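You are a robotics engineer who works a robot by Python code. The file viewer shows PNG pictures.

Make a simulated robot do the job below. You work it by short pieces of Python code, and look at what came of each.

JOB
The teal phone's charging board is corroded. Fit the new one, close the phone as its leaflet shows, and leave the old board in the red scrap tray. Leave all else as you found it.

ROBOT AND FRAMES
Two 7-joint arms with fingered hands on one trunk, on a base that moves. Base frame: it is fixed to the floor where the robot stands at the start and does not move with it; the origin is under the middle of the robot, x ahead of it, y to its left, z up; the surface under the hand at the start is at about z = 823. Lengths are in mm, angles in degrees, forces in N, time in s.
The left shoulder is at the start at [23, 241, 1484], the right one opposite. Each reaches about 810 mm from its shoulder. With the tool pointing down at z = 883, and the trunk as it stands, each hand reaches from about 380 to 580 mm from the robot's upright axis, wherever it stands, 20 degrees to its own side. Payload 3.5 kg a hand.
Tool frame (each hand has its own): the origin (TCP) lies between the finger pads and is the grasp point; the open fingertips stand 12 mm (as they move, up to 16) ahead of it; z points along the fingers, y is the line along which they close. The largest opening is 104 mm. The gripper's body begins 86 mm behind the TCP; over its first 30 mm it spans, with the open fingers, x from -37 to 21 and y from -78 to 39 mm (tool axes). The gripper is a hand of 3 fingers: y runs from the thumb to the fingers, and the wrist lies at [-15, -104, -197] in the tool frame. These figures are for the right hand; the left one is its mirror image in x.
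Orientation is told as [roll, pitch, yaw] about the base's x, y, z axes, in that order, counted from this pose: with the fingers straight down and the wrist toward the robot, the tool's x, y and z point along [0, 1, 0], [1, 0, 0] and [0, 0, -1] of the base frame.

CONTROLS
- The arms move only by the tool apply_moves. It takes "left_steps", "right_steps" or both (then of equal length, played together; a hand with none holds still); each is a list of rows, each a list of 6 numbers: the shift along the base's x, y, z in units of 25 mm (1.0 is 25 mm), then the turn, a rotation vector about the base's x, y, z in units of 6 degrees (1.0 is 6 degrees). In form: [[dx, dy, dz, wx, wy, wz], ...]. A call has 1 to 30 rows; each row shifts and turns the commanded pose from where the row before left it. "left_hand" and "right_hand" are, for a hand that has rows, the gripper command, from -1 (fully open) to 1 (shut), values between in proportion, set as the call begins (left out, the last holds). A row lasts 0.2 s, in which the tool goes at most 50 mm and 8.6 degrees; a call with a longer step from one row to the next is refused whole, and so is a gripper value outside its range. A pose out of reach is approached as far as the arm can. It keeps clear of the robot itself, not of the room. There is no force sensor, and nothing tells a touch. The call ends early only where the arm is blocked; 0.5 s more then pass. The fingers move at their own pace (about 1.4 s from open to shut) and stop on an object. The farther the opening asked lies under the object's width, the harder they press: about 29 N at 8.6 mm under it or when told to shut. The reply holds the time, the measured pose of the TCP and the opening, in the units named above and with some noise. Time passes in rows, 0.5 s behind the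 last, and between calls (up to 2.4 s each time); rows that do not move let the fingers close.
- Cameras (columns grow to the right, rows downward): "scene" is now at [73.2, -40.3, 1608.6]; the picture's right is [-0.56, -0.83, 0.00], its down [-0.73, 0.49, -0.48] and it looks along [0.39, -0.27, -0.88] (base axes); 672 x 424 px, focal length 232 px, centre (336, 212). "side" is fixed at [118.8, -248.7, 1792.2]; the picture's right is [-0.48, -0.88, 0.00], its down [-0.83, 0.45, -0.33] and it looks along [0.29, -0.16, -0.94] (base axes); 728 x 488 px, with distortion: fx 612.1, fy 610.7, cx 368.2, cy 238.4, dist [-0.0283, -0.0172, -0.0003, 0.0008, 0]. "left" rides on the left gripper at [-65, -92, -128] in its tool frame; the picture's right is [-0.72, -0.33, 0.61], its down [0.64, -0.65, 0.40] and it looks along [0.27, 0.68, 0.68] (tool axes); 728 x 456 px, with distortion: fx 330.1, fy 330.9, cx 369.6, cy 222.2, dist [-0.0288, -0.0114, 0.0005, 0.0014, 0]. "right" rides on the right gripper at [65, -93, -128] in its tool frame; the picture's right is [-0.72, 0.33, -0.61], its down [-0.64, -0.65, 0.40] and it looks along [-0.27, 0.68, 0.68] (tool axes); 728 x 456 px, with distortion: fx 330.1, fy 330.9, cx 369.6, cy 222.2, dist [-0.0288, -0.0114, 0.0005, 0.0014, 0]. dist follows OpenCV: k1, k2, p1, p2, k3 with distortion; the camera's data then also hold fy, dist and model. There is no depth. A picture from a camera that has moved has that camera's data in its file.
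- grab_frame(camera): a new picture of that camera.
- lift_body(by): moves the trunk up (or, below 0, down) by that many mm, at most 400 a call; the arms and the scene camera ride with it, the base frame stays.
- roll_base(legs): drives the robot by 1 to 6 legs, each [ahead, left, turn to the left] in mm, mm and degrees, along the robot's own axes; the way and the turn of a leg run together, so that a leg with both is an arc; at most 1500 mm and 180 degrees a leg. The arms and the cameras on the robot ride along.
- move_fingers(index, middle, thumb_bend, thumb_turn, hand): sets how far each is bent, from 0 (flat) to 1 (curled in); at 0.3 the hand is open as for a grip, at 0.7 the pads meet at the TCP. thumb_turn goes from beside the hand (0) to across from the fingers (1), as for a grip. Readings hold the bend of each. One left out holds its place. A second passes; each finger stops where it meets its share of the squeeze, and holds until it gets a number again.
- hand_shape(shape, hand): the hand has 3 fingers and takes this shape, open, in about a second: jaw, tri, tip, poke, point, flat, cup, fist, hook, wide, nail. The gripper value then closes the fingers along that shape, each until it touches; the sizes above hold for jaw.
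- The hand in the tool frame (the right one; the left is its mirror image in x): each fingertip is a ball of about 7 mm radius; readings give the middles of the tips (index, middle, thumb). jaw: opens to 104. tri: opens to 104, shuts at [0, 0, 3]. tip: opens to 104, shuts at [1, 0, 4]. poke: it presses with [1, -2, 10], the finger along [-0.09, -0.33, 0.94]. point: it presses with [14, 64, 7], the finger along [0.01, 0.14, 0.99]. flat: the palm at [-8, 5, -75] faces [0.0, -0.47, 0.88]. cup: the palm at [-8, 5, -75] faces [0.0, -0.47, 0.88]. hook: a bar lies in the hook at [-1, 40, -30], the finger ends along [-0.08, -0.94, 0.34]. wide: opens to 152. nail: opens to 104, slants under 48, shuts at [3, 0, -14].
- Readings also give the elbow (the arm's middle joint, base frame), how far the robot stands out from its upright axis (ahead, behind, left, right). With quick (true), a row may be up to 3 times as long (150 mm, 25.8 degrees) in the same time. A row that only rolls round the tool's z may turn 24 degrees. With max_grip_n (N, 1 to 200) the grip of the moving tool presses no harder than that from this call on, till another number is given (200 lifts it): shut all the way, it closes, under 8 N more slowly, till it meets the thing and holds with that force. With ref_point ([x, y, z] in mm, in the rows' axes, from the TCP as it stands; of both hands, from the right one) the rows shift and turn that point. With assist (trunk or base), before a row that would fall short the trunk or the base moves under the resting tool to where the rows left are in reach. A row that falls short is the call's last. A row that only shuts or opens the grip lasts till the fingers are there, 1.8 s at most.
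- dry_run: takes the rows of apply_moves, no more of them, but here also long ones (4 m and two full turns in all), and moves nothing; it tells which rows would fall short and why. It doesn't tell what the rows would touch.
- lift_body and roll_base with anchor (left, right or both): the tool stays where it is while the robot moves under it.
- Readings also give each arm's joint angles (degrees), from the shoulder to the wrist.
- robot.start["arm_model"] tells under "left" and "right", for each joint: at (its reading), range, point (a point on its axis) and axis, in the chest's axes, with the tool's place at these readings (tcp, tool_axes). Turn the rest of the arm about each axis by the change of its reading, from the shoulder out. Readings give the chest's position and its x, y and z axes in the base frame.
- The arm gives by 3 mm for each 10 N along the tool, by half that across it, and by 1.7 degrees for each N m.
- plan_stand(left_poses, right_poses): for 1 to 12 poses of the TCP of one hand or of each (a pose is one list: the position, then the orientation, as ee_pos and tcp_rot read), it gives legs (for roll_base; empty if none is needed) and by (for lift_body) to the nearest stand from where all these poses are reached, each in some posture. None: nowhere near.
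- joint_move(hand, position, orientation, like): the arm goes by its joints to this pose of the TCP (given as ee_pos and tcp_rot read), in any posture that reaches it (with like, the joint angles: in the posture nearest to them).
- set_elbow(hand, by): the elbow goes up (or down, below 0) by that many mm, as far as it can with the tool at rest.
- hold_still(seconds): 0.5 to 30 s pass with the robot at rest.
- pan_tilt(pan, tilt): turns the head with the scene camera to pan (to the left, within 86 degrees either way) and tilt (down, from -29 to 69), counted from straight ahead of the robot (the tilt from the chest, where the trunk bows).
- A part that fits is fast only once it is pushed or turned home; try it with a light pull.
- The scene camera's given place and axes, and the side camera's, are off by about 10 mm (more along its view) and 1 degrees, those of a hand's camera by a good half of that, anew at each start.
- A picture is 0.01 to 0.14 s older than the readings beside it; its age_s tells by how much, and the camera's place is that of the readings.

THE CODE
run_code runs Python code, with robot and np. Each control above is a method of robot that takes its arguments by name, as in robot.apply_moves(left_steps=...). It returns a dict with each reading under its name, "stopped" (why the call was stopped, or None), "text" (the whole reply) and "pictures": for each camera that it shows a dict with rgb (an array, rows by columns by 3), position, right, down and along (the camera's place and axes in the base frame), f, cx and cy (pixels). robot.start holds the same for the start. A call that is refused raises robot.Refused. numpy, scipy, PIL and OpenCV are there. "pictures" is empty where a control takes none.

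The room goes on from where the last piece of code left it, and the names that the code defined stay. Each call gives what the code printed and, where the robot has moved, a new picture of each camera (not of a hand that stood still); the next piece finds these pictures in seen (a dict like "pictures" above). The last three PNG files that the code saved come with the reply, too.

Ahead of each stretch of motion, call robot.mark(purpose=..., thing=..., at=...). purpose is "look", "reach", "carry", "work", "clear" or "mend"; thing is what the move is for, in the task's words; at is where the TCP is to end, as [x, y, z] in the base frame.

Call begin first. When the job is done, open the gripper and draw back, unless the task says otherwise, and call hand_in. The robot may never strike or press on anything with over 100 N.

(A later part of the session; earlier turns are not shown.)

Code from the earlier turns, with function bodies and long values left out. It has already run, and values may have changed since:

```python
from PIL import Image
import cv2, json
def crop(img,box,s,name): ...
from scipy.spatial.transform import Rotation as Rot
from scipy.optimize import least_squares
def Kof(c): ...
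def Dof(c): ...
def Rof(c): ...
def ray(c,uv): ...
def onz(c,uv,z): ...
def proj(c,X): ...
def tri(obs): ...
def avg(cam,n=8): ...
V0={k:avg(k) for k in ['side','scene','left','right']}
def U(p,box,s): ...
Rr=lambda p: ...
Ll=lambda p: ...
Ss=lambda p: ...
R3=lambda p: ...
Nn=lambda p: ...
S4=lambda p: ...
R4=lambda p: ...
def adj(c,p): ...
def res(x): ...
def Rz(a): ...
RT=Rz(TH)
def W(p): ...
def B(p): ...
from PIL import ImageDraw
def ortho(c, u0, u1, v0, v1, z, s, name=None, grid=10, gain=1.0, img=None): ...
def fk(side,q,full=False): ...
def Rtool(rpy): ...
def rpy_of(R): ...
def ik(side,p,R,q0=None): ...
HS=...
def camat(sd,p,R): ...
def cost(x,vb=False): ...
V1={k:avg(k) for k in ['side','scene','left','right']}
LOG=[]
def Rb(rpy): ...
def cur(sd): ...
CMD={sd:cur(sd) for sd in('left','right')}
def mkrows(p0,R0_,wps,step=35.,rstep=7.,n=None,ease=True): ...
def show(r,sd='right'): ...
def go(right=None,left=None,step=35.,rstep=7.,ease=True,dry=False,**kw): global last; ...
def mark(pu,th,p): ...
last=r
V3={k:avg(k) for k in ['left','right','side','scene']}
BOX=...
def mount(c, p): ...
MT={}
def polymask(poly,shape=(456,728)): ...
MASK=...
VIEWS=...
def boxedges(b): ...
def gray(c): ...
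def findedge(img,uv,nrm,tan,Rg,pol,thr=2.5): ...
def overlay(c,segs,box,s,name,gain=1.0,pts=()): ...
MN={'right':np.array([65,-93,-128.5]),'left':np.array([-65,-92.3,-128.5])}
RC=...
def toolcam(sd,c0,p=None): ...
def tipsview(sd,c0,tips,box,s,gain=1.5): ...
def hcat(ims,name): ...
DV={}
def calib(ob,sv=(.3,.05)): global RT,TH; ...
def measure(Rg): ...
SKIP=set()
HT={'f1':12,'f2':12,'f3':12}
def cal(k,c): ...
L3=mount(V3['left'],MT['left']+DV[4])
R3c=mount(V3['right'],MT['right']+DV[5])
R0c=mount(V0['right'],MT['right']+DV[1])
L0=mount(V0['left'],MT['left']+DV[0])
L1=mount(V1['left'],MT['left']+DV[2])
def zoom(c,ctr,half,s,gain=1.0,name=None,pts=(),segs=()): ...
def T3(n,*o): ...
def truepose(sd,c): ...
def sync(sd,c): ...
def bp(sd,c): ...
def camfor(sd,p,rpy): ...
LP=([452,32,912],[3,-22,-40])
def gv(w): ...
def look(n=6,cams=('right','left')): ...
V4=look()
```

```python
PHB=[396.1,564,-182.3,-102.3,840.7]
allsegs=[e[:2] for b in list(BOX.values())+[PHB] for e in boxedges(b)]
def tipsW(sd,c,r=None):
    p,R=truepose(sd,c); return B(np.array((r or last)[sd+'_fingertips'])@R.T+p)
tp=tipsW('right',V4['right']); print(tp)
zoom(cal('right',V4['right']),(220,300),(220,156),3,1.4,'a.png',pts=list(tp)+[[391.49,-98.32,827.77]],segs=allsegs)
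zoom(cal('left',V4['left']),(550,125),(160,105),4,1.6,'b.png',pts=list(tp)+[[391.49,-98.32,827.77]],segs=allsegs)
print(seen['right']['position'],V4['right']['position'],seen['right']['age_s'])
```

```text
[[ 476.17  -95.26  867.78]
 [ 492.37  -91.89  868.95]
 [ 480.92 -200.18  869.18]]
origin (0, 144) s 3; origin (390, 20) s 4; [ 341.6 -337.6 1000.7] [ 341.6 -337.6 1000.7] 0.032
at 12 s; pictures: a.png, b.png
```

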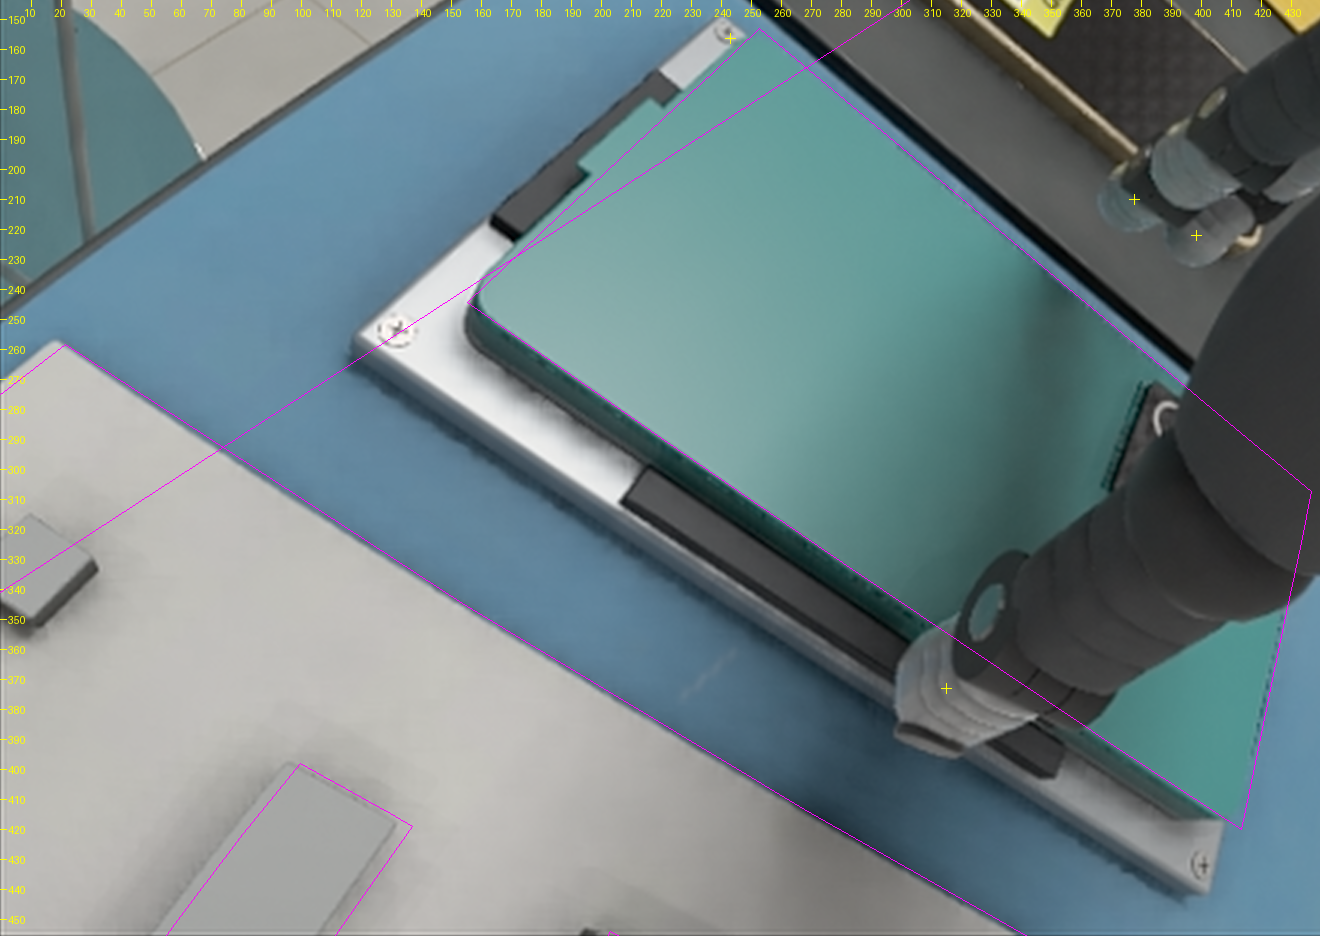

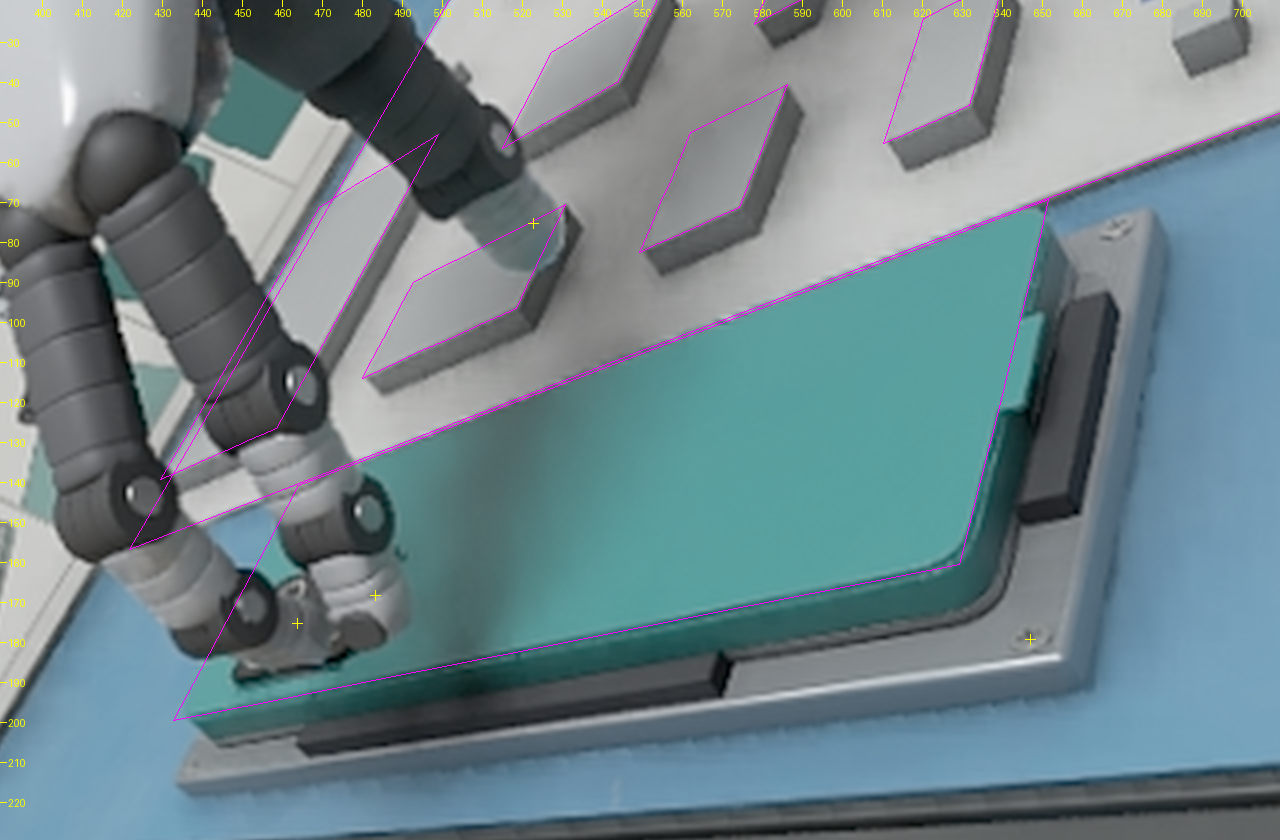

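```python
def handmask(k,V,r=None):
    r=r or last; c=cal(k,V[k]); H,Wd=c['rgb'].shape[:2]; m=np.zeros((H,Wd),np.uint8)
    if k in MASK: m|=MASK[k].astype(np.uint8)
    p,R=truepose('right',V['right']); tips=np.array(r['right_fingertips'])
    caps=[]
    for t,b in zip(tips,[(8,40,-75),(-12,40,-75),(0,-30,-75)]):
        mid=(t+b)/2+[0,np.sign(b[1])*12,8]
        for a,e,ra,re in((t,mid,11,16),(mid,np.array(b),16,20)):
            for s in np.linspace(0,1,8): caps.append((a+(e-a)*s,ra+(re-ra)*s))
    if k!='right': caps+=[(h[:3],h[3]) for h in HS[4:]]
    for X,rad in caps:
        Xw=R@X+p; d=(Xw-c['position'])@c['along']
        if d>20:
            q=proj(c,Xw)
            if np.abs(q).max()<3000: cv2.circle(m,(int(q[0]),int(q[1])),int(rad*c['f']/d*1.15+2),1,-1)
    return m>0
BOX['ph']=list(PHB); HT['ph']=11
for c in [v[1] for v in VIEWS]: c.pop('g',None)
_fe=findedge
def measure(Rg,only=None):
    ob=[]
    for vi,(k,c0,m) in enumerate(VIEWS):
        if only is not None and vi not in only: continue
        c=mount(c0,MT[k]+DV.get(vi,0)); img=gray(c0); H,Wd=img.shape
        for n,b in BOX.items():
            for ei,(a,e,o) in enumerate(boxedges(b)):
                if (vi,n) in SKIP or (vi,n,ei) in SKIP: continue
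                a,e,o=map(lambda t:np.array(t,float),(a,e,o)); L=np.linalg.norm(e-a)
                ts=np.linspace(.2,.8,int(np.clip(L/8,2,6)))
                if n=='mat': ts=np.linspace(.03,.97,25)
                if n=='ph': ts=[.13,.2,.27,.73,.8,.87] if ei==0 else np.linspace(.13,.87,int(L/10))
                for t in ts:
                    X=a+(e-a)*t
                    if (W(X)-c['position'])@c['along']<50: continue
                    q=proj(c,W([X,X+(e-a)/L,X+o,X-[0,0,HT.get(n,8)]])); uv=q[0]
                    if not(8<uv[0]<Wd-8 and 8<uv[1]<H-8) or m[int(uv[1]),int(uv[0])]: continue
                    if np.linalg.norm(q[1]-q[0])*L<7: continue
                    tan=(q[1]-q[0])/np.linalg.norm(q[1]-q[0]); nr=np.array([-tan[1],tan[0]]); nr*=np.sign(nr@(q[2]-q[0]))
                    sw_=nr@(q[3]-q[0])
                    if n=='mat': pol=-1; w=1
                    elif sw_>2.5: pol=-1; w=1
                    elif sw_<-.7: pol=1 if n!='ph' else 0; w=.5
                    else: continue
                    f=findedge(img,uv,nr,tan,Rg,pol)
                    if f: ob.append((vi,n,ei,t,uv+nr*f[0],nr,w))
    return ob
VIEWS+=[('left',V4['left'],handmask('left',V4)),('right',V4['right'],handmask('right',V4))]
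SKIP|={(7,'mat',3),(4,'mat',3)}
for Rg in(4,3,2,1.5):
    ob=measure(Rg); s,sd_=calib(ob,(.6,.1))
for k in MT: print(k,MT[k])
print(sd_[:19]); print(s.x[-6*len(VIEWS):].reshape(-1,6))
for n in ['cov','A','E','f1','mat','ph']: print(n,np.array(BOX[n]))
```

```text
1304 med [0.1, 0.07, 0.06, 0.07, 0.07, 0.1, 0.08, 0.07, 0.09] TH -14.847460023378092 tips [ 1.71  0.07 -0.82  1.1   0.44 -1.52 -0.55  2.17  0.09 -0.87 -1.26 -2.41]
1305 med [0.1, 0.07, 0.05, 0.08, 0.07, 0.1, 0.09, 0.08, 0.13] TH -14.810629092407096 tips [ 1.84  0.06 -0.63  1.15  0.28 -1.33 -0.53  2.33  0.08 -0.72 -1.25 -2.29]
1309 med [0.08, 0.06, 0.05, 0.06, 0.07, 0.09, 0.09, 0.06, 0.13] TH -14.801647718539952 tips [ 1.82  0.07 -0.64  1.17  0.24 -1.32 -0.55  2.35  0.07 -0.71 -1.29 -2.3 ]
1276 med [0.08, 0.07, 0.05, 0.06, 0.06, 0.08, 0.08, 0.07, 0.1] TH -14.816227343915058 tips [ 1.69  0.07 -0.78  1.14  0.29 -1.41 -0.62  2.3   0.06 -0.75 -1.37 -2.38]
side [-2.24 -2.52 -2.16 -0.58  0.96  0.07]
scene [ 1.8  -4.19 -2.55  0.27  0.43  0.49]
left [ 2.32 -3.02 10.85  0.05 -0.02 -0.09]
right [ 1.32  7.33 -4.78  0.11  0.34  0.52]
[2.78 2.3  1.44 0.16 0.18 0.13 0.38 0.37 0.62 0.08 0.08 0.07 0.39 0.36 0.58 0.08 0.08 0.08 0.08]
[[ 0.52 -0.35 -0.31  0.02  0.03  0.02]
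 [-0.52 -0.87 -0.6   0.07  0.02  0.  ]
 [ 0.5  -0.27 -0.59  0.01  0.02 -0.08]
 [-0.38 -0.33 -0.23  0.03  0.01  0.1 ]
 [ 0.27 -0.46  0.56 -0.02 -0.01  0.1 ]
 [ 0.4   0.22 -0.73  0.03  0.03  0.01]
 [-0.01 -0.01 -0.01 -0.01  0.01  0.  ]
 [-0.33  0.44 -0.09  0.06  0.03 -0.05]
 [-0.32  0.55  1.25 -0.06 -0.13 -0.12]]
cov [ 607.62  663.79 -381.13 -233.77  831.83]
A [ 523.83  575.8  -282.45 -240.15  831.83]
E [ 419.91  435.85 -286.38 -239.93  832.04]
f1 [ 398.42  451.69 -425.59 -417.43  835.68]
mat [ 360.    677.04 -550.87 -213.63  822.88]
ph [ 395.9   563.45 -183.49 -103.16  841.36]
at 12 s; pictures: none, as the robot has not moved
```

```python
def loc(k,V,Rgs=(4,2.5,1.5),sv=(.9,.12),skip=(),vb=True,mask=None):
    c0=V[k]; m=handmask(k,V) if mask is None else mask
    VIEWS.append((k,c0,m)); vi=len(VIEWS)-1; DV[vi]=np.zeros(6); sk={(vi,)+((s,) if isinstance(s,str) else s) for s in skip}; SKIP.update(sk)
    try:
        for Rg in Rgs:
            ob=measure(Rg,[vi]); X=[];uv=[];nr=[];w=[]
            for o in ob:
                a,e,_=boxedges(BOX[o[1]])[o[2]]; X.append(np.array(a)+(np.array(e)-np.array(a))*o[3]); uv.append(o[4]); nr.append(o[5]); w.append(o[6])
            X=W(np.reshape(X,(-1,3))); uv=np.reshape(uv,(-1,2)); nr=np.reshape(nr,(-1,2)); w=np.array(w)
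            def f(x):
                r=((proj(mount(c0,MT[k]+x),X)-uv)*nr).sum(1)*w/.3
                return np.r_[np.sign(r)*np.sqrt(np.log1p(r*r/2)*2),x[:3]/sv[0],x[3:]/sv[1]]
            s=least_squares(f,DV[vi]); DV[vi]=s.x
    finally:
        VIEWS.pop(); x=DV.pop(vi); SKIP.difference_update(sk)
    return finishloc(k,c0,x,'n %d med %.2f'%(len(ob),np.median(np.abs(s.fun[:-6]))*.3),vb)
def finishloc(k,c0,x,txt,vb=True):
    c=mount(c0,MT[k]+x); tc=toolcam(k,c0); R=Rof(c)@Rof(tc).T; p=c['position']-R@tc['position']
    c['tcp']=B(p); c['Rt']=RT.T@R; c['dv']=x
    if vb: print(k,txt,'dv',x,'TCP',c['tcp'],rpy_of(c['Rt']),'minus cmd',c['tcp']-B(CMD[k][0]))
    return c
c=loc('right',V4); l=loc('left',V4,skip=[('mat',3)])
print(B(CMD['right'][0]),rpy_of(RT.T@CMD['right'][1]))
```

```text
right n 30 med 0.06 dv [-0.3   0.77  0.68  0.04 -0.02 -0.1 ] TCP [ 481.8  -145.64  871.5 ] [ 0.13 -0.26 89.95] minus cmd [-0.02 -2.73 -0.5 ]
left n 103 med 0.06 dv [-0.43  0.47 -0.12  0.06  0.04 -0.05] TCP [451.95  31.27 912.13] [  3.24 -22.05 -40.27] minus cmd [-0.09 -0.17  0.13]
[ 481.82 -142.91  872.  ] [ 0.    0.   89.93]
at 12 s; pictures: none, as the robot has not moved
```

```python
def syn(k,c): CMD[k]=(W(c['tcp']),RT@c['Rt'])
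syn('right',c); syn('left',l)
mark('reach','back cover',[482,-142,846])
r=go(right=[([482,-141.8,858],[0,0,90]),([482,-141.8,846.3],[0,0,90])],step=12)
def grip(val,n=None,rows=1,sd='right'):
    global last
    kw={sd+'_steps':[[0]*6]*rows,sd+'_hand':float(val)}
    if n: kw['max_grip_n']=n
    r=robot.apply_moves(**kw); last=r; LOG.append(r); show(r,sd); return r
V5=look(); c=loc('right',V5); l=loc('left',V5,skip=[('mat',3)])
def tipsB(c,r=None): return np.array((r or last)['right_fingertips'])@c['Rt'].T+c['tcp']
tp=tipsB(c); print(tp)
hcat([zoom(c,(350,300),(90,120),3.5,1.5,pts=tp),zoom(l,(500,160),(80,90),4.6,1.6,pts=tp)],'a.png')
```

```text
right t 13.3 bench [ 482.95 -138.4   846.7 ] [-0.3   0.   89.92] w 94.5 tips [[5.5, 49.7, 4.9], [-10.7, 53.1, 3.7], [0.6, -55.2, 3.0]] bend [0.35, 0.34, 0.35, 0.98] stop None []
right true [ 483.34 -138.62  846.45] [-0.42 -0.04 89.71]
left true [451.86  30.74 911.93] [  3.28 -22.02 -40.24]
right n 35 med 0.07 dv [-1.68  0.81 -1.02  0.07 -0.   -0.09] TCP [ 482.27 -140.21  845.86] [-0.45 -0.07 89.81] minus cmd [ 0.27  1.59 -0.44]
left n 76 med 0.06 dv [-0.38  0.41 -0.23  0.07  0.02 -0.02] TCP [451.86  31.12 912.09] [  3.25 -22.06 -40.28] minus cmd [-0.09 -0.14 -0.03]
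[[ 476.97  -90.48  840.98]
 [ 493.17  -87.14  842.31]
 [ 481.51 -195.4   842.78]]
origin (260, 180) s 3.5; origin (420, 70) s 4.6;
at 13 s; pictures: scene, right, side, a.png
```

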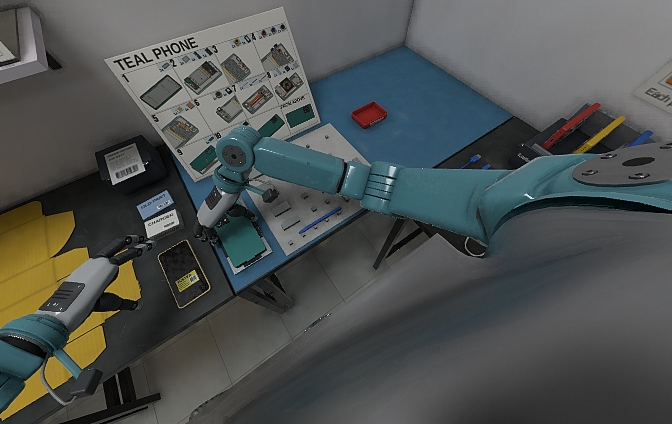

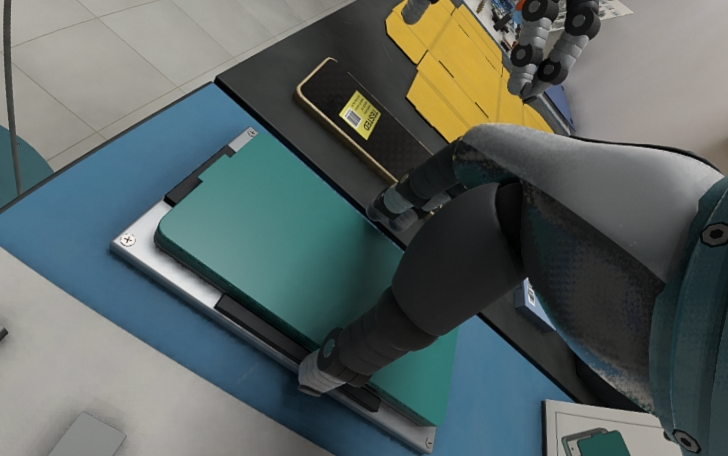

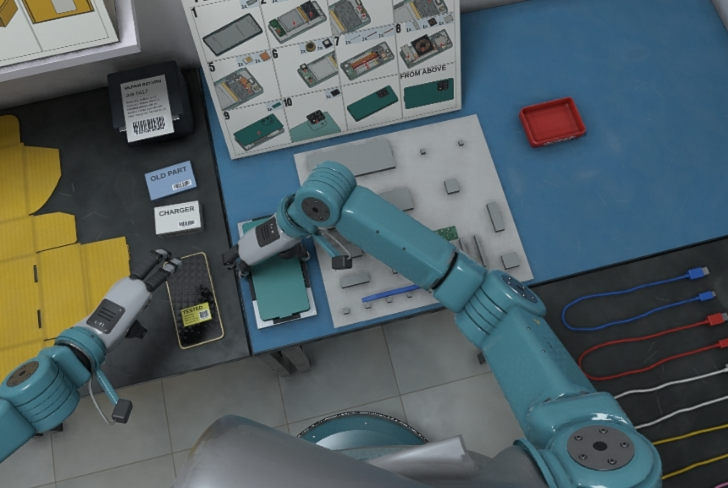

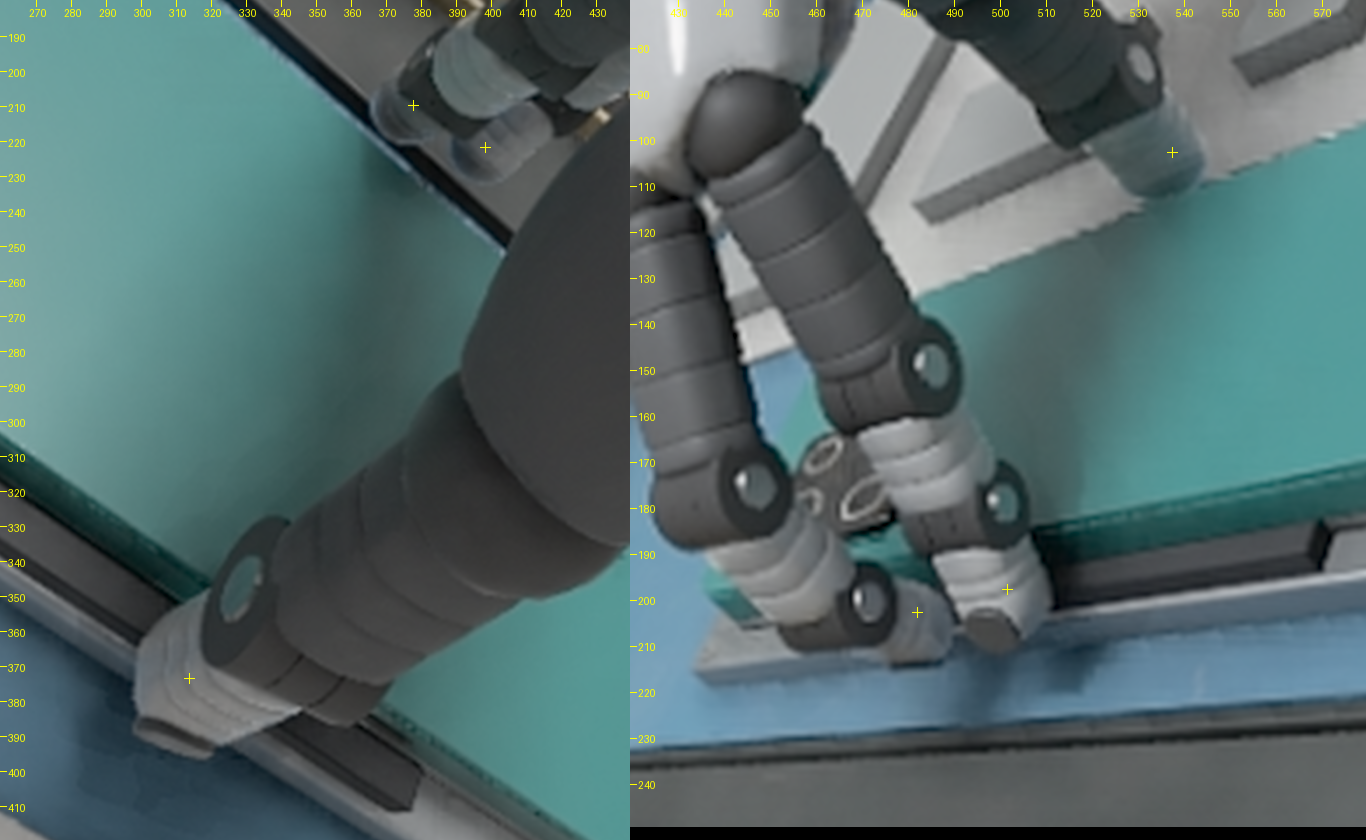

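```python
mark('work','back cover',[482,-140,852])
r=grip(1,22)
def rel(d,rv=(0,0,0),n=1,sd='right',**kw):
    p,R=CMD[sd]; Rn=Rot.from_rotvec(np.radians(W(rv))).as_matrix()@R
    global last
    rows=mkrows(p,R,[(p+W(d),Rn)],n=n,ease=False); r=robot.apply_moves(**{sd+'_steps':rows},**kw); last=r; LOG.append(r); CMD[sd]=(p+W(d),Rn); show(r,sd); return r
V6=look()
r=rel([0,0,4],n=4)
V7=look()
def lc(V): return mount(dict(V['left'],**{k:V5['left'][k] for k in('position','right','down','along')}),MT['left']+l['dv'])
hcat([zoom(lc(V),(530,160),(110,70),3,1.6) for V in(V6,V7)],'a.png')
```

```text
right t 15.3 bench [ 482.44 -138.43  850.8 ] [-0.5   0.1  89.92] w 75.4 tips [[6.7, 42.0, 7.1], [-10.7, 36.7, 2.7], [-0.3, -38.9, 3.4]] bend [0.41, 0.47, 0.42, 0.99] stop None []
right true [ 482.05 -139.57  851.86] [-0.63  0.16 89.89]
left true [451.4   30.75 912.01] [  3.32 -22.04 -40.25]
right t 16.6 bench [ 482.6  -140.98  851.  ] [-0.2  -0.1  89.92] w 71.7 tips [[5.4, 41.0, 7.2], [-10.8, 38.1, 3.9], [-0.3, -37.8, 4.2]] bend [0.42, 0.46, 0.44, 1.0] stop None []
right true [ 483.87 -139.36  851.46] [-0.19  0.1  89.79]
left true [452.74  30.9  911.91] [  3.21 -22.   -40.22]
origin (420, 90) s 3; origin (420, 90) s 3;
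at 17 s; pictures: scene, right, side, a.png
```

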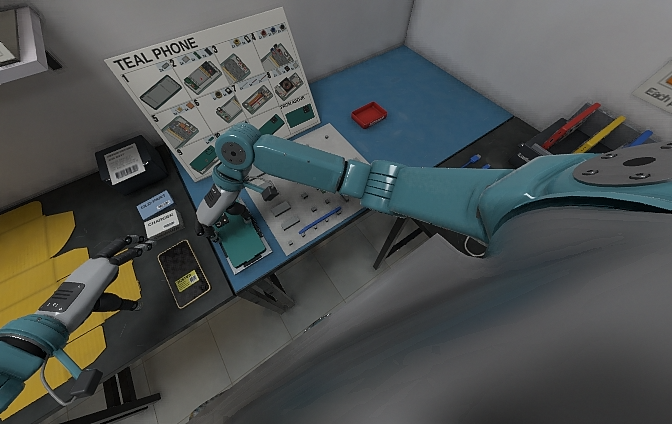

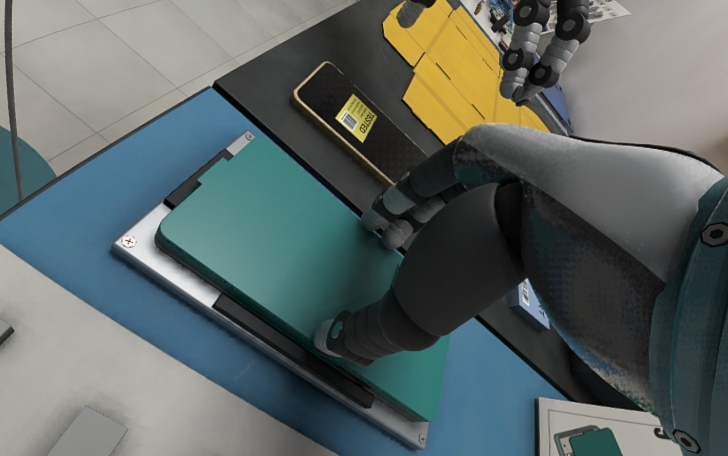

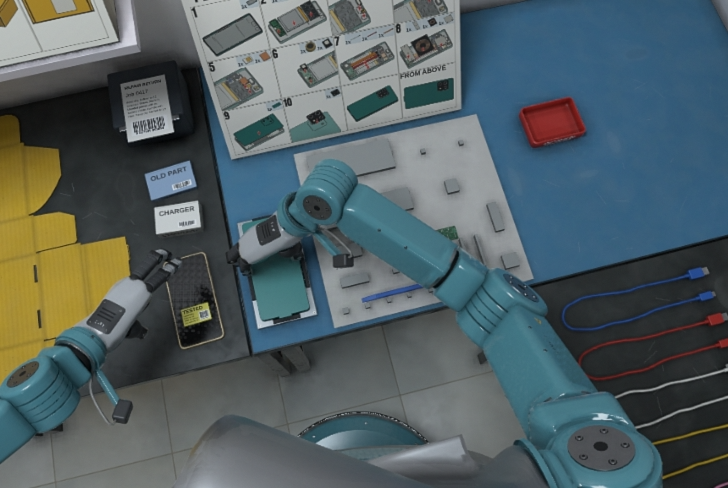

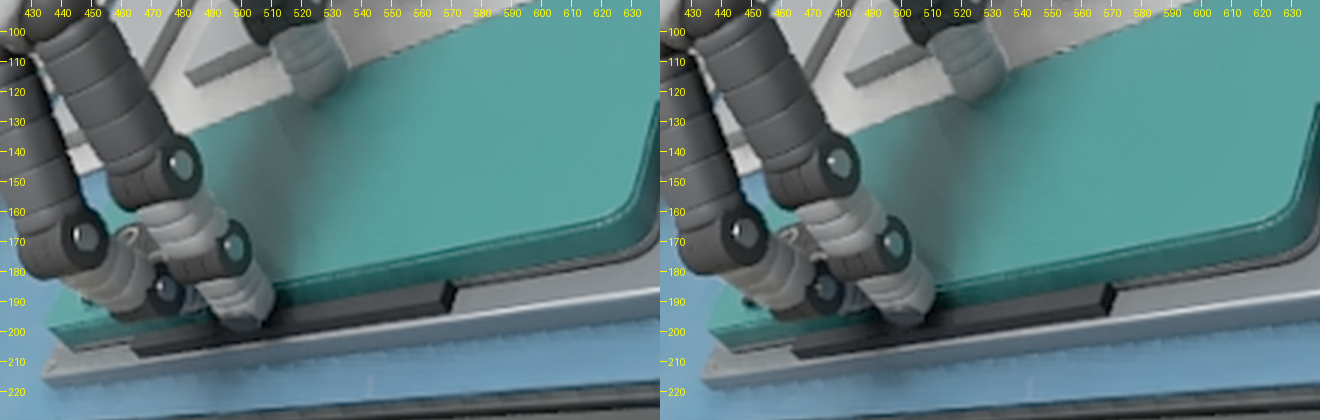

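```python
def ori(yaw,ru=0,rv=0): return Rot.from_rotvec(np.radians([ru,rv,0])).as_matrix()@Rtool([0,0,yaw])
CMD['right']=(W([482.5,-139.3,850.3]),RT@ori(89.85,-.35,0))
mark('mend','back cover',[482,-141.5,842.6])
r=grip(gv(94))
r=go(right=[([482,-141.5,842.6],ori(90,1.0,2.5))],step=5)
V8=look(); c=loc('right',V8)
r=grip(1,200)
V9=look(); c9=loc('right',V9)
print(tipsB(c9))
hcat([zoom(lc(V),(500,160),(70,70),4.5,1.8) for V in(V8,V9)],'a.png')
```

```text
right t 17.8 bench [ 481.45 -138.59  850.3 ] [-0.2   0.4  89.82] w 96.2 tips [[6.0, 53.7, 4.8], [-11.1, 54.2, 4.2], [0.5, -55.3, 2.9]] bend [0.33, 0.34, 0.32, 0.97] stop None []
right t 18.6 bench [ 482.53 -139.96  842.5 ] [ 2.4  -1.3  90.12] w 96.3 tips [[6.0, 53.7, 4.8], [-11.1, 54.2, 4.2], [0.5, -55.3, 2.9]] bend [0.33, 0.34, 0.32, 0.97] stop None []
right true [ 482.8  -141.33  842.39] [ 2.35 -1.36 90.11]
left true [452.74  31.19 911.69] [  3.18 -22.01 -40.21]
right n 39 med 0.22 dv [-1.04  0.09 -1.23  0.16  0.16  0.04] TCP [ 481.87 -142.07  843.01] [ 2.32 -1.59 90.11] minus cmd [-0.13 -0.57  0.41]
right t 20.0 bench [ 482.46 -140.08  842.7 ] [ 2.5  -1.5  90.22] w 84.3 tips [[6.1, 42.0, 3.8], [-10.3, 43.9, 3.2], [0.5, -55.3, 2.9]] bend [0.42, 0.42, 0.33, 0.97] stop None []
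right true [ 482.64 -139.67  844.78] [ 2.24 -1.53 90.02]
left true [452.25  31.01 911.08] [  3.16 -22.06 -40.23]
right n 38 med 0.19 dv [-1.73  1.25 -0.83  0.15  0.12 -0.05] TCP [ 481.95 -141.14  844.13] [ 2.18 -1.7  90.09] minus cmd [-0.05  0.36  1.53]
[[ 475.65  -99.06  841.81]
 [ 492.05  -97.13  841.84]
 [ 481.43 -196.33  839.61]]
origin (430, 90) s 4.5; origin (430, 90) s 4.5;
at 20 s; pictures: scene, right, side, a.png
```

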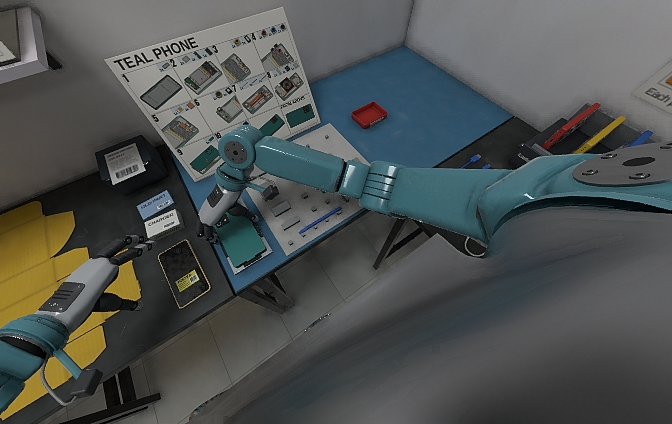

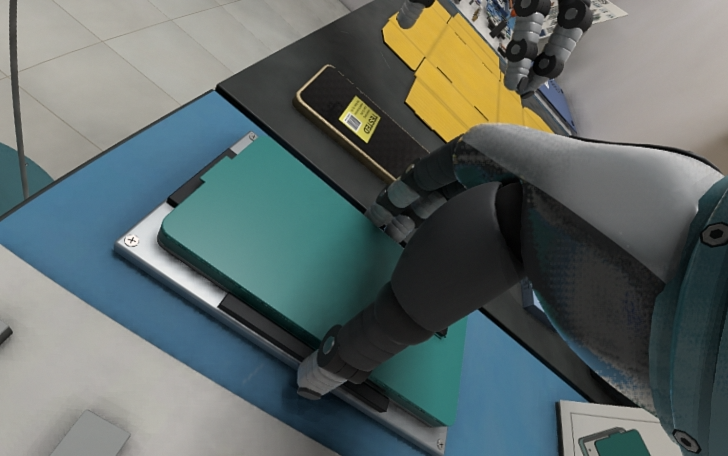

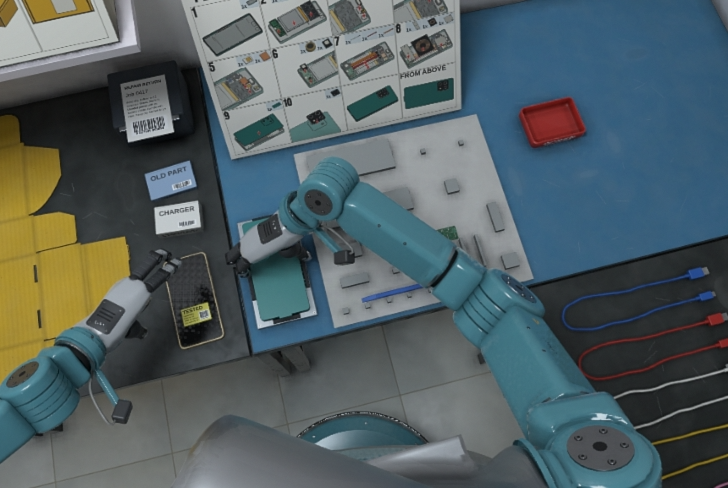

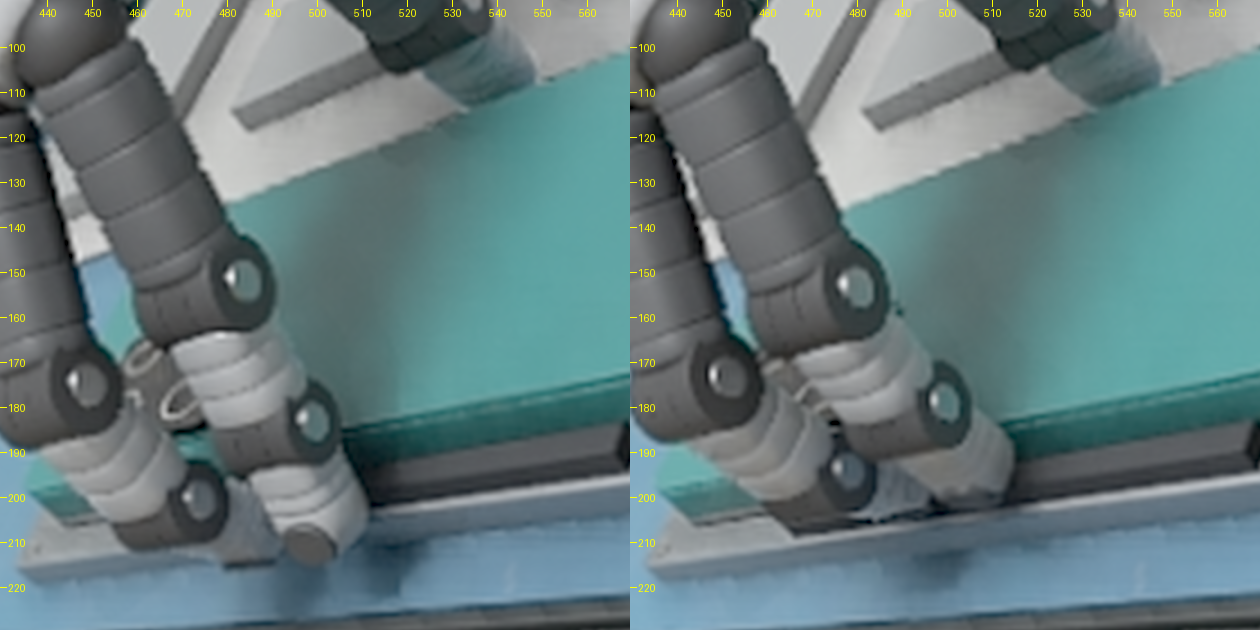

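```python
print(last['text'])
bars=[[430,523,-189.8,-183.7,832.5],[430,523,-102.9,-96.8,832.5]]
sg=[e[:2] for b in bars+[BOX['ph']] for e in boxedges(b)]
hcat([zoom(c9,(320,370),(45,45),7,1.8,pts=tipsB(c9)),zoom(c9,(390,222),(45,45),7,2.0,pts=tipsB(c9))],'a.png')
zoom(c9,(280,320),(180,135),3.5,1.6,'b.png',segs=sg)
```

```text
time_s: 20.0
left_ee_pos: [444.0, -86.1, 910.9]
left_tcp_rot: [3.2, -22.0, -55.1]
left_width: 103.8
left_shape: jaw
left_bend: [0.3, 0.3, 0.3, 0.97]
left_fingertips: [[-6.0, 58.0, 3.7], [10.3, 59.3, 3.8], [0.4, -59.4, 2.3]]
left_joint angles: [49.2, 73.5, -75.2, 129.4, 13.3, -24.5, 51.2]
left_elbow: [246.0, 303.2, 1143.3]
right_ee_pos: [430.6, -258.8, 842.7]
right_tcp_rot: [2.5, -1.5, 75.4]
right_width: 84.3
right_shape: jaw
right_bend: [0.42, 0.42, 0.33, 0.97]
right_fingertips: [[6.1, 42.0, 3.8], [-10.3, 43.9, 3.2], [0.5, -55.3, 2.9]]
right_joint angles: [45.9, 7.8, -45.1, 78.9, 61.7, -77.2, -46.2]
right_elbow: [174.4, -487.2, 1001.3]
right joints allow a turn about the tool's z of: [100.0, -60.0]
trunk travel left (down, up): [-316.0, 438.0]
robot x, y, heading: [-23.2, -167.6, -14.5]
stands out: [533.0, 240.0, 589.0, 334.0]
chest position: [19.9, -178.0, 1222.1]
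chest axes: [[0.9624, -0.2463, -0.1144], [0.2479, 0.9688, -0.0002], [0.1109, -0.0282, 0.9934]]
head pan, tilt: [-34.0, 61.6]
origin (275, 325) s 7; origin (345, 177) s 7; origin (100, 185) s 3.5;
at 20 s; pictures: a.png, b.png
```

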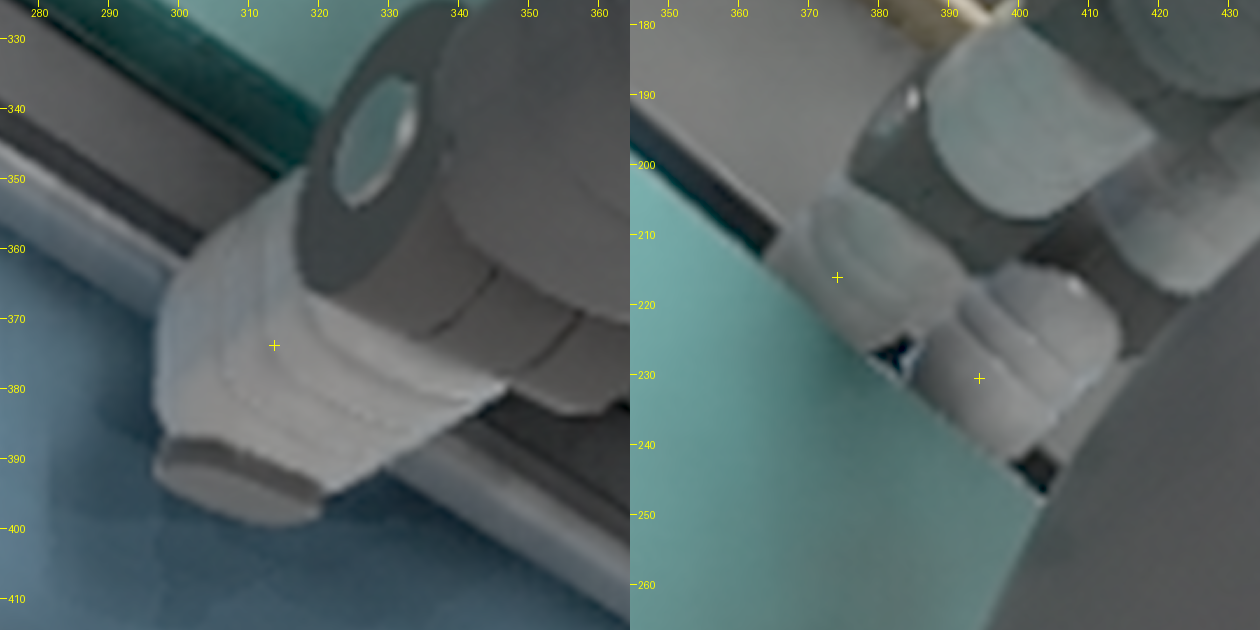

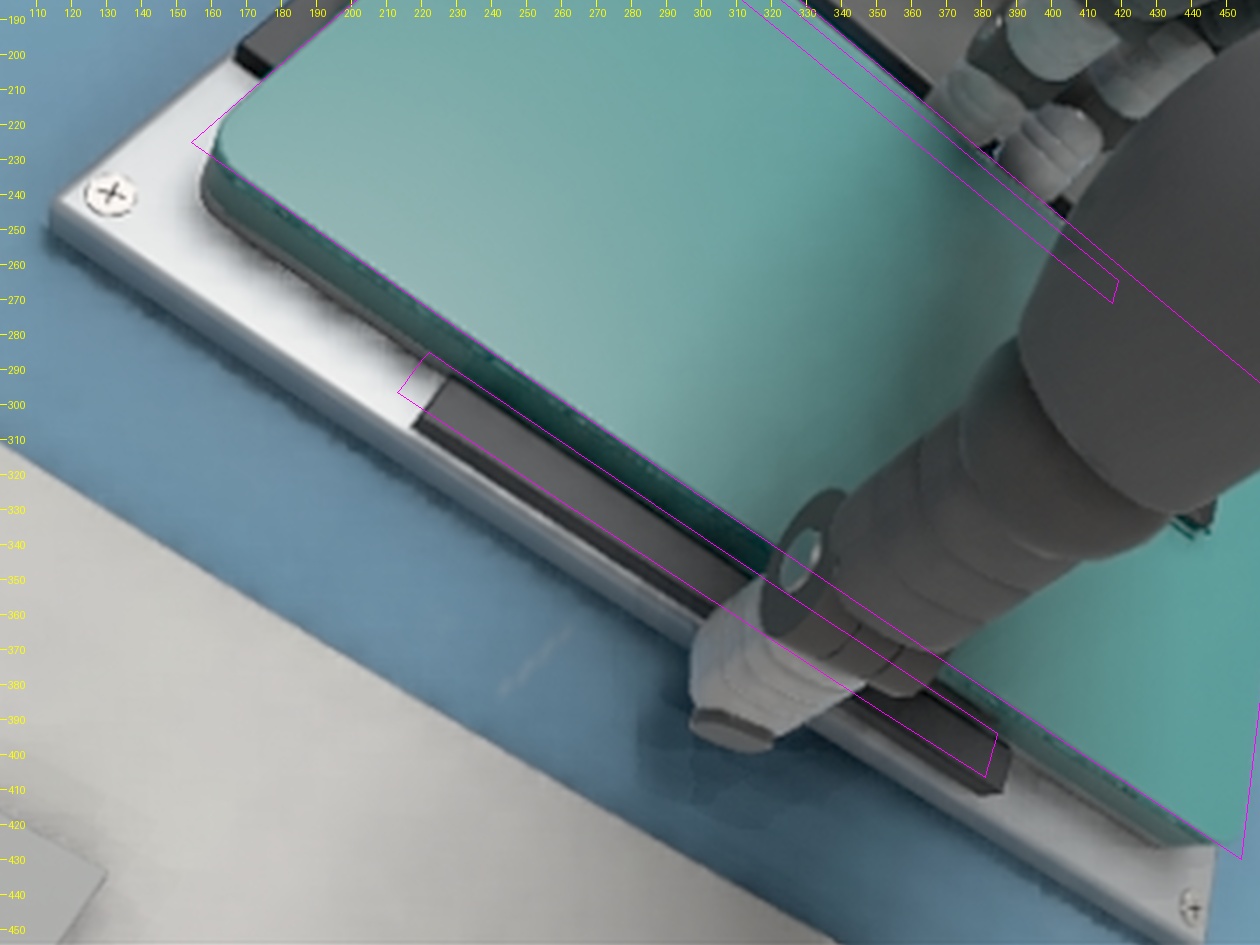

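```python
# add the holder's bars and plate screws to the scene model
c5=loc('right',V5,vb=False); c4=loc('right',V4,vb=False)
Lc=lambda V:lc(V)
T3('idx5',(Lc(V5),(499.8,200.3)),(c5,(376.3,210)))
T3('th5',(Lc(V5),(535.5,104.8)),(c5,(313.7,373.3)))
T3('idx4',(Lc(V4),(481.7,171.5)),(c4,(376.3,210)))
T3('th4',(Lc(V4),(521,78.3)),(c4,(313.7,373.3)))
print(tipsB(c5,LOG[-6] if False else {'right_fingertips':[[5.5, 49.7, 4.9], [-10.7, 53.1, 3.7], [0.6, -55.2, 3.0]]}))
print(tipsB(c4,{'right_fingertips':[[5.5, 49.7, 4.9], [-10.7, 53.1, 3.7], [0.6, -55.2, 3.0]]}))
def circ(c,X,r=7):
    d=np.array(X)-B(c['position']); d/=np.linalg.norm(d); a=np.cross(d,[0,0,1]); a/=np.linalg.norm(a); b=np.cross(d,a); th=np.linspace(0,2*np.pi,17)[:,None]
    P_=X+r*(a*np.cos(th)+b*np.sin(th)); return [(P_[i],P_[i+1]) for i in range(16)]
t4=tipsB(c4,{'right_fingertips':[[5.5, 49.7, 4.9], [-10.7, 53.1, 3.7], [0.6, -55.2, 3.0]]}); t5=tipsB(c5,{'right_fingertips':[[5.5, 49.7, 4.9], [-10.7, 53.1, 3.7], [0.6, -55.2, 3.0]]})
hcat([zoom(Lc(V),t[i],20,8,1.8,segs=[s for x in t for s in circ(Lc(V),x)]) for V,t in((V4,t4),(V5,t5)) for i in(0,2)],'a.png')
```

```text
idx5 [477.81 -89.06 839.58] [[1.3, 0.1], [1.4, 0.1]]
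th5 [ 482.76 -194.64  841.79] [[0.9, -0.1], [1.7, 0.2]]
idx4 [477.1  -94.94 865.94] [[1.8, 0.1], [1.9, 0.0]]
th4 [ 482.17 -200.14  867.9 ] [[1.2, -0.2], [2.2, 0.1]]
[[ 476.97  -90.48  840.98]
 [ 493.17  -87.14  842.31]
 [ 481.51 -195.4   842.78]]
[[ 476.32  -95.82  866.5 ]
 [ 492.53  -92.43  867.67]
 [ 481.14 -200.73  868.04]]
origin (464, 150) s 8; origin (503, 57) s 8; origin (482, 178) s 8; origin (517, 83) s 8;
at 20 s; pictures: a.png
```

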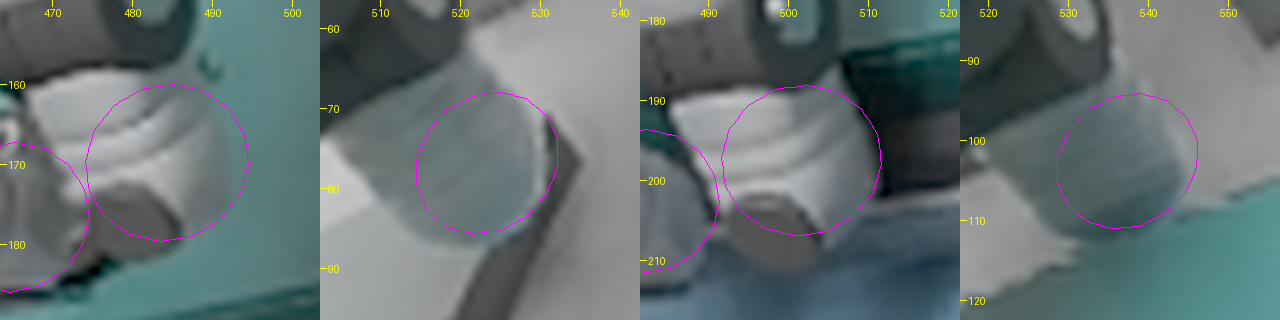

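```python
mark('mend','back cover',[482,-141.5,843.7])
r=rel([0,0,1.05],[-1.4,0,0],n=2)
r=grip(1)
V10=look(); c10=loc('right',V10); print(tipsB(c10))
hcat([zoom(lc(V10),(500,155),(70,70),4.5,1.8),zoom(c10,(350,300),(80,105),3,1.8)],'a.png')
```

```text
right t 20.7 bench [ 481.68 -139.46  842.5 ] [ 2.2  -0.3  90.02] w 82.1 tips [[6.3, 41.1, 4.1], [-10.5, 43.3, 3.9], [0.6, -48.4, 3.5]] bend [0.44, 0.42, 0.34, 0.99] stop None []
right t 21.0 bench [ 481.56 -139.39  842.5 ] [ 2.2  -0.3  90.02] w 82.1 tips [[4.9, 40.9, 4.4], [-10.5, 43.3, 3.9], [0.6, -48.4, 3.5]] bend [0.44, 0.42, 0.34, 0.99] stop None []
right true [ 482.4  -138.94  845.57] [ 2.16 -0.32 90.11]
left true [452.23  30.99 911.06] [  3.15 -22.06 -40.23]
right n 29 med 0.08 dv [-1.19  0.71 -1.04 -0.08 -0.07 -0.09] TCP [ 481.73 -140.75  845.1 ] [ 2.12 -0.2  90.16] minus cmd [-0.27  0.75  1.45]
[[ 476.55  -99.85  841.03]
 [ 491.95  -97.4   840.97]
 [ 481.13 -189.14  841.46]]
origin (430, 85) s 4.5; origin (270, 195) s 3;
at 21 s; pictures: scene, side, a.png
```

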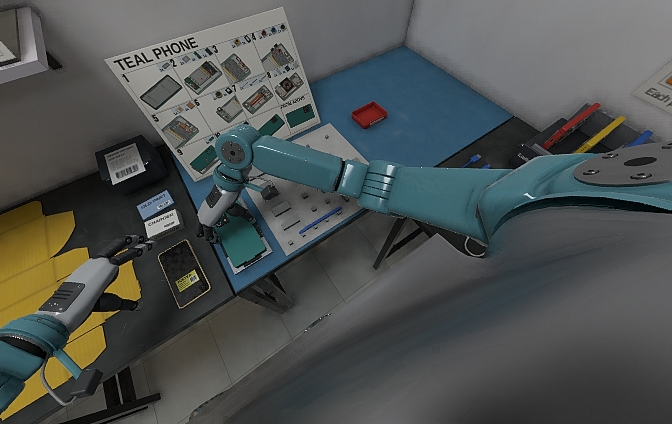

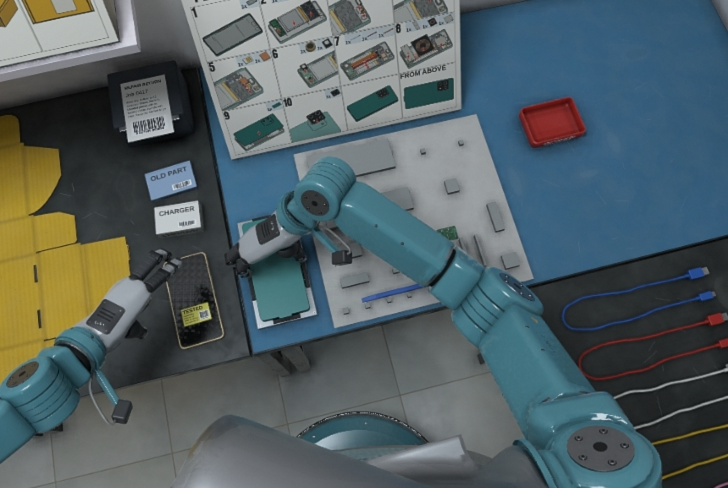

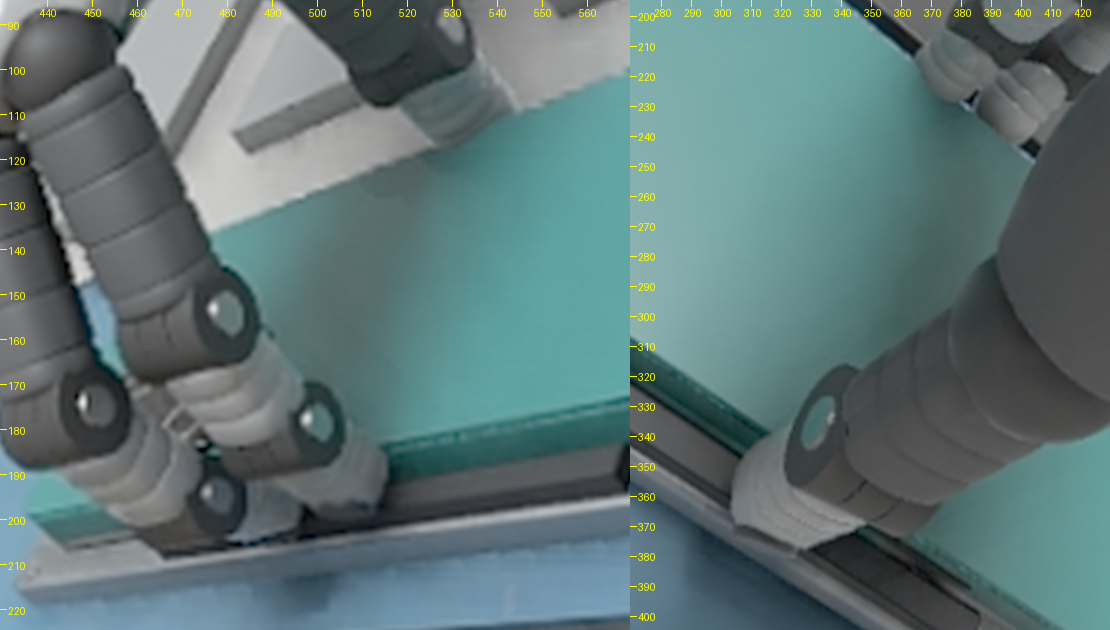

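```python
mark('work','back cover',[482,-141.5,848.7])
r=rel([0,0,5],n=5)
V11=look(); c11=loc('right',V11,skip=['ph']); print(tipsB(c11))
zoom(lc(V11),(550,150),(130,80),5,1.8,'a.png');
```

```text
right t 22.7 bench [ 482.33 -141.15  850.4 ] [ 2.2  -0.3  89.92] w 75.2 tips [[4.5, 35.1, 4.6], [-10.9, 38.7, 2.2], [-0.3, -45.7, 4.8]] bend [0.48, 0.46, 0.36, 0.99] stop None []
right true [ 484.27 -142.06  851.74] [ 2.22 -0.23 89.96]
left true [451.99  30.53 911.22] [  3.2  -22.06 -40.25]
right n 15 med 0.07 dv [-1.43  0.29 -0.63  0.02 -0.1  -0.07] TCP [ 482.99 -143.2   851.07] [ 2.25 -0.16 90.06] minus cmd [ 0.99 -1.7   2.42]
[[ 478.28 -108.1   846.75]
 [ 493.75 -104.48  848.55]
 [ 483.15 -188.89  846.13]]
origin (420, 70) s 5;
at 23 s; pictures: scene, right, side, a.png
```

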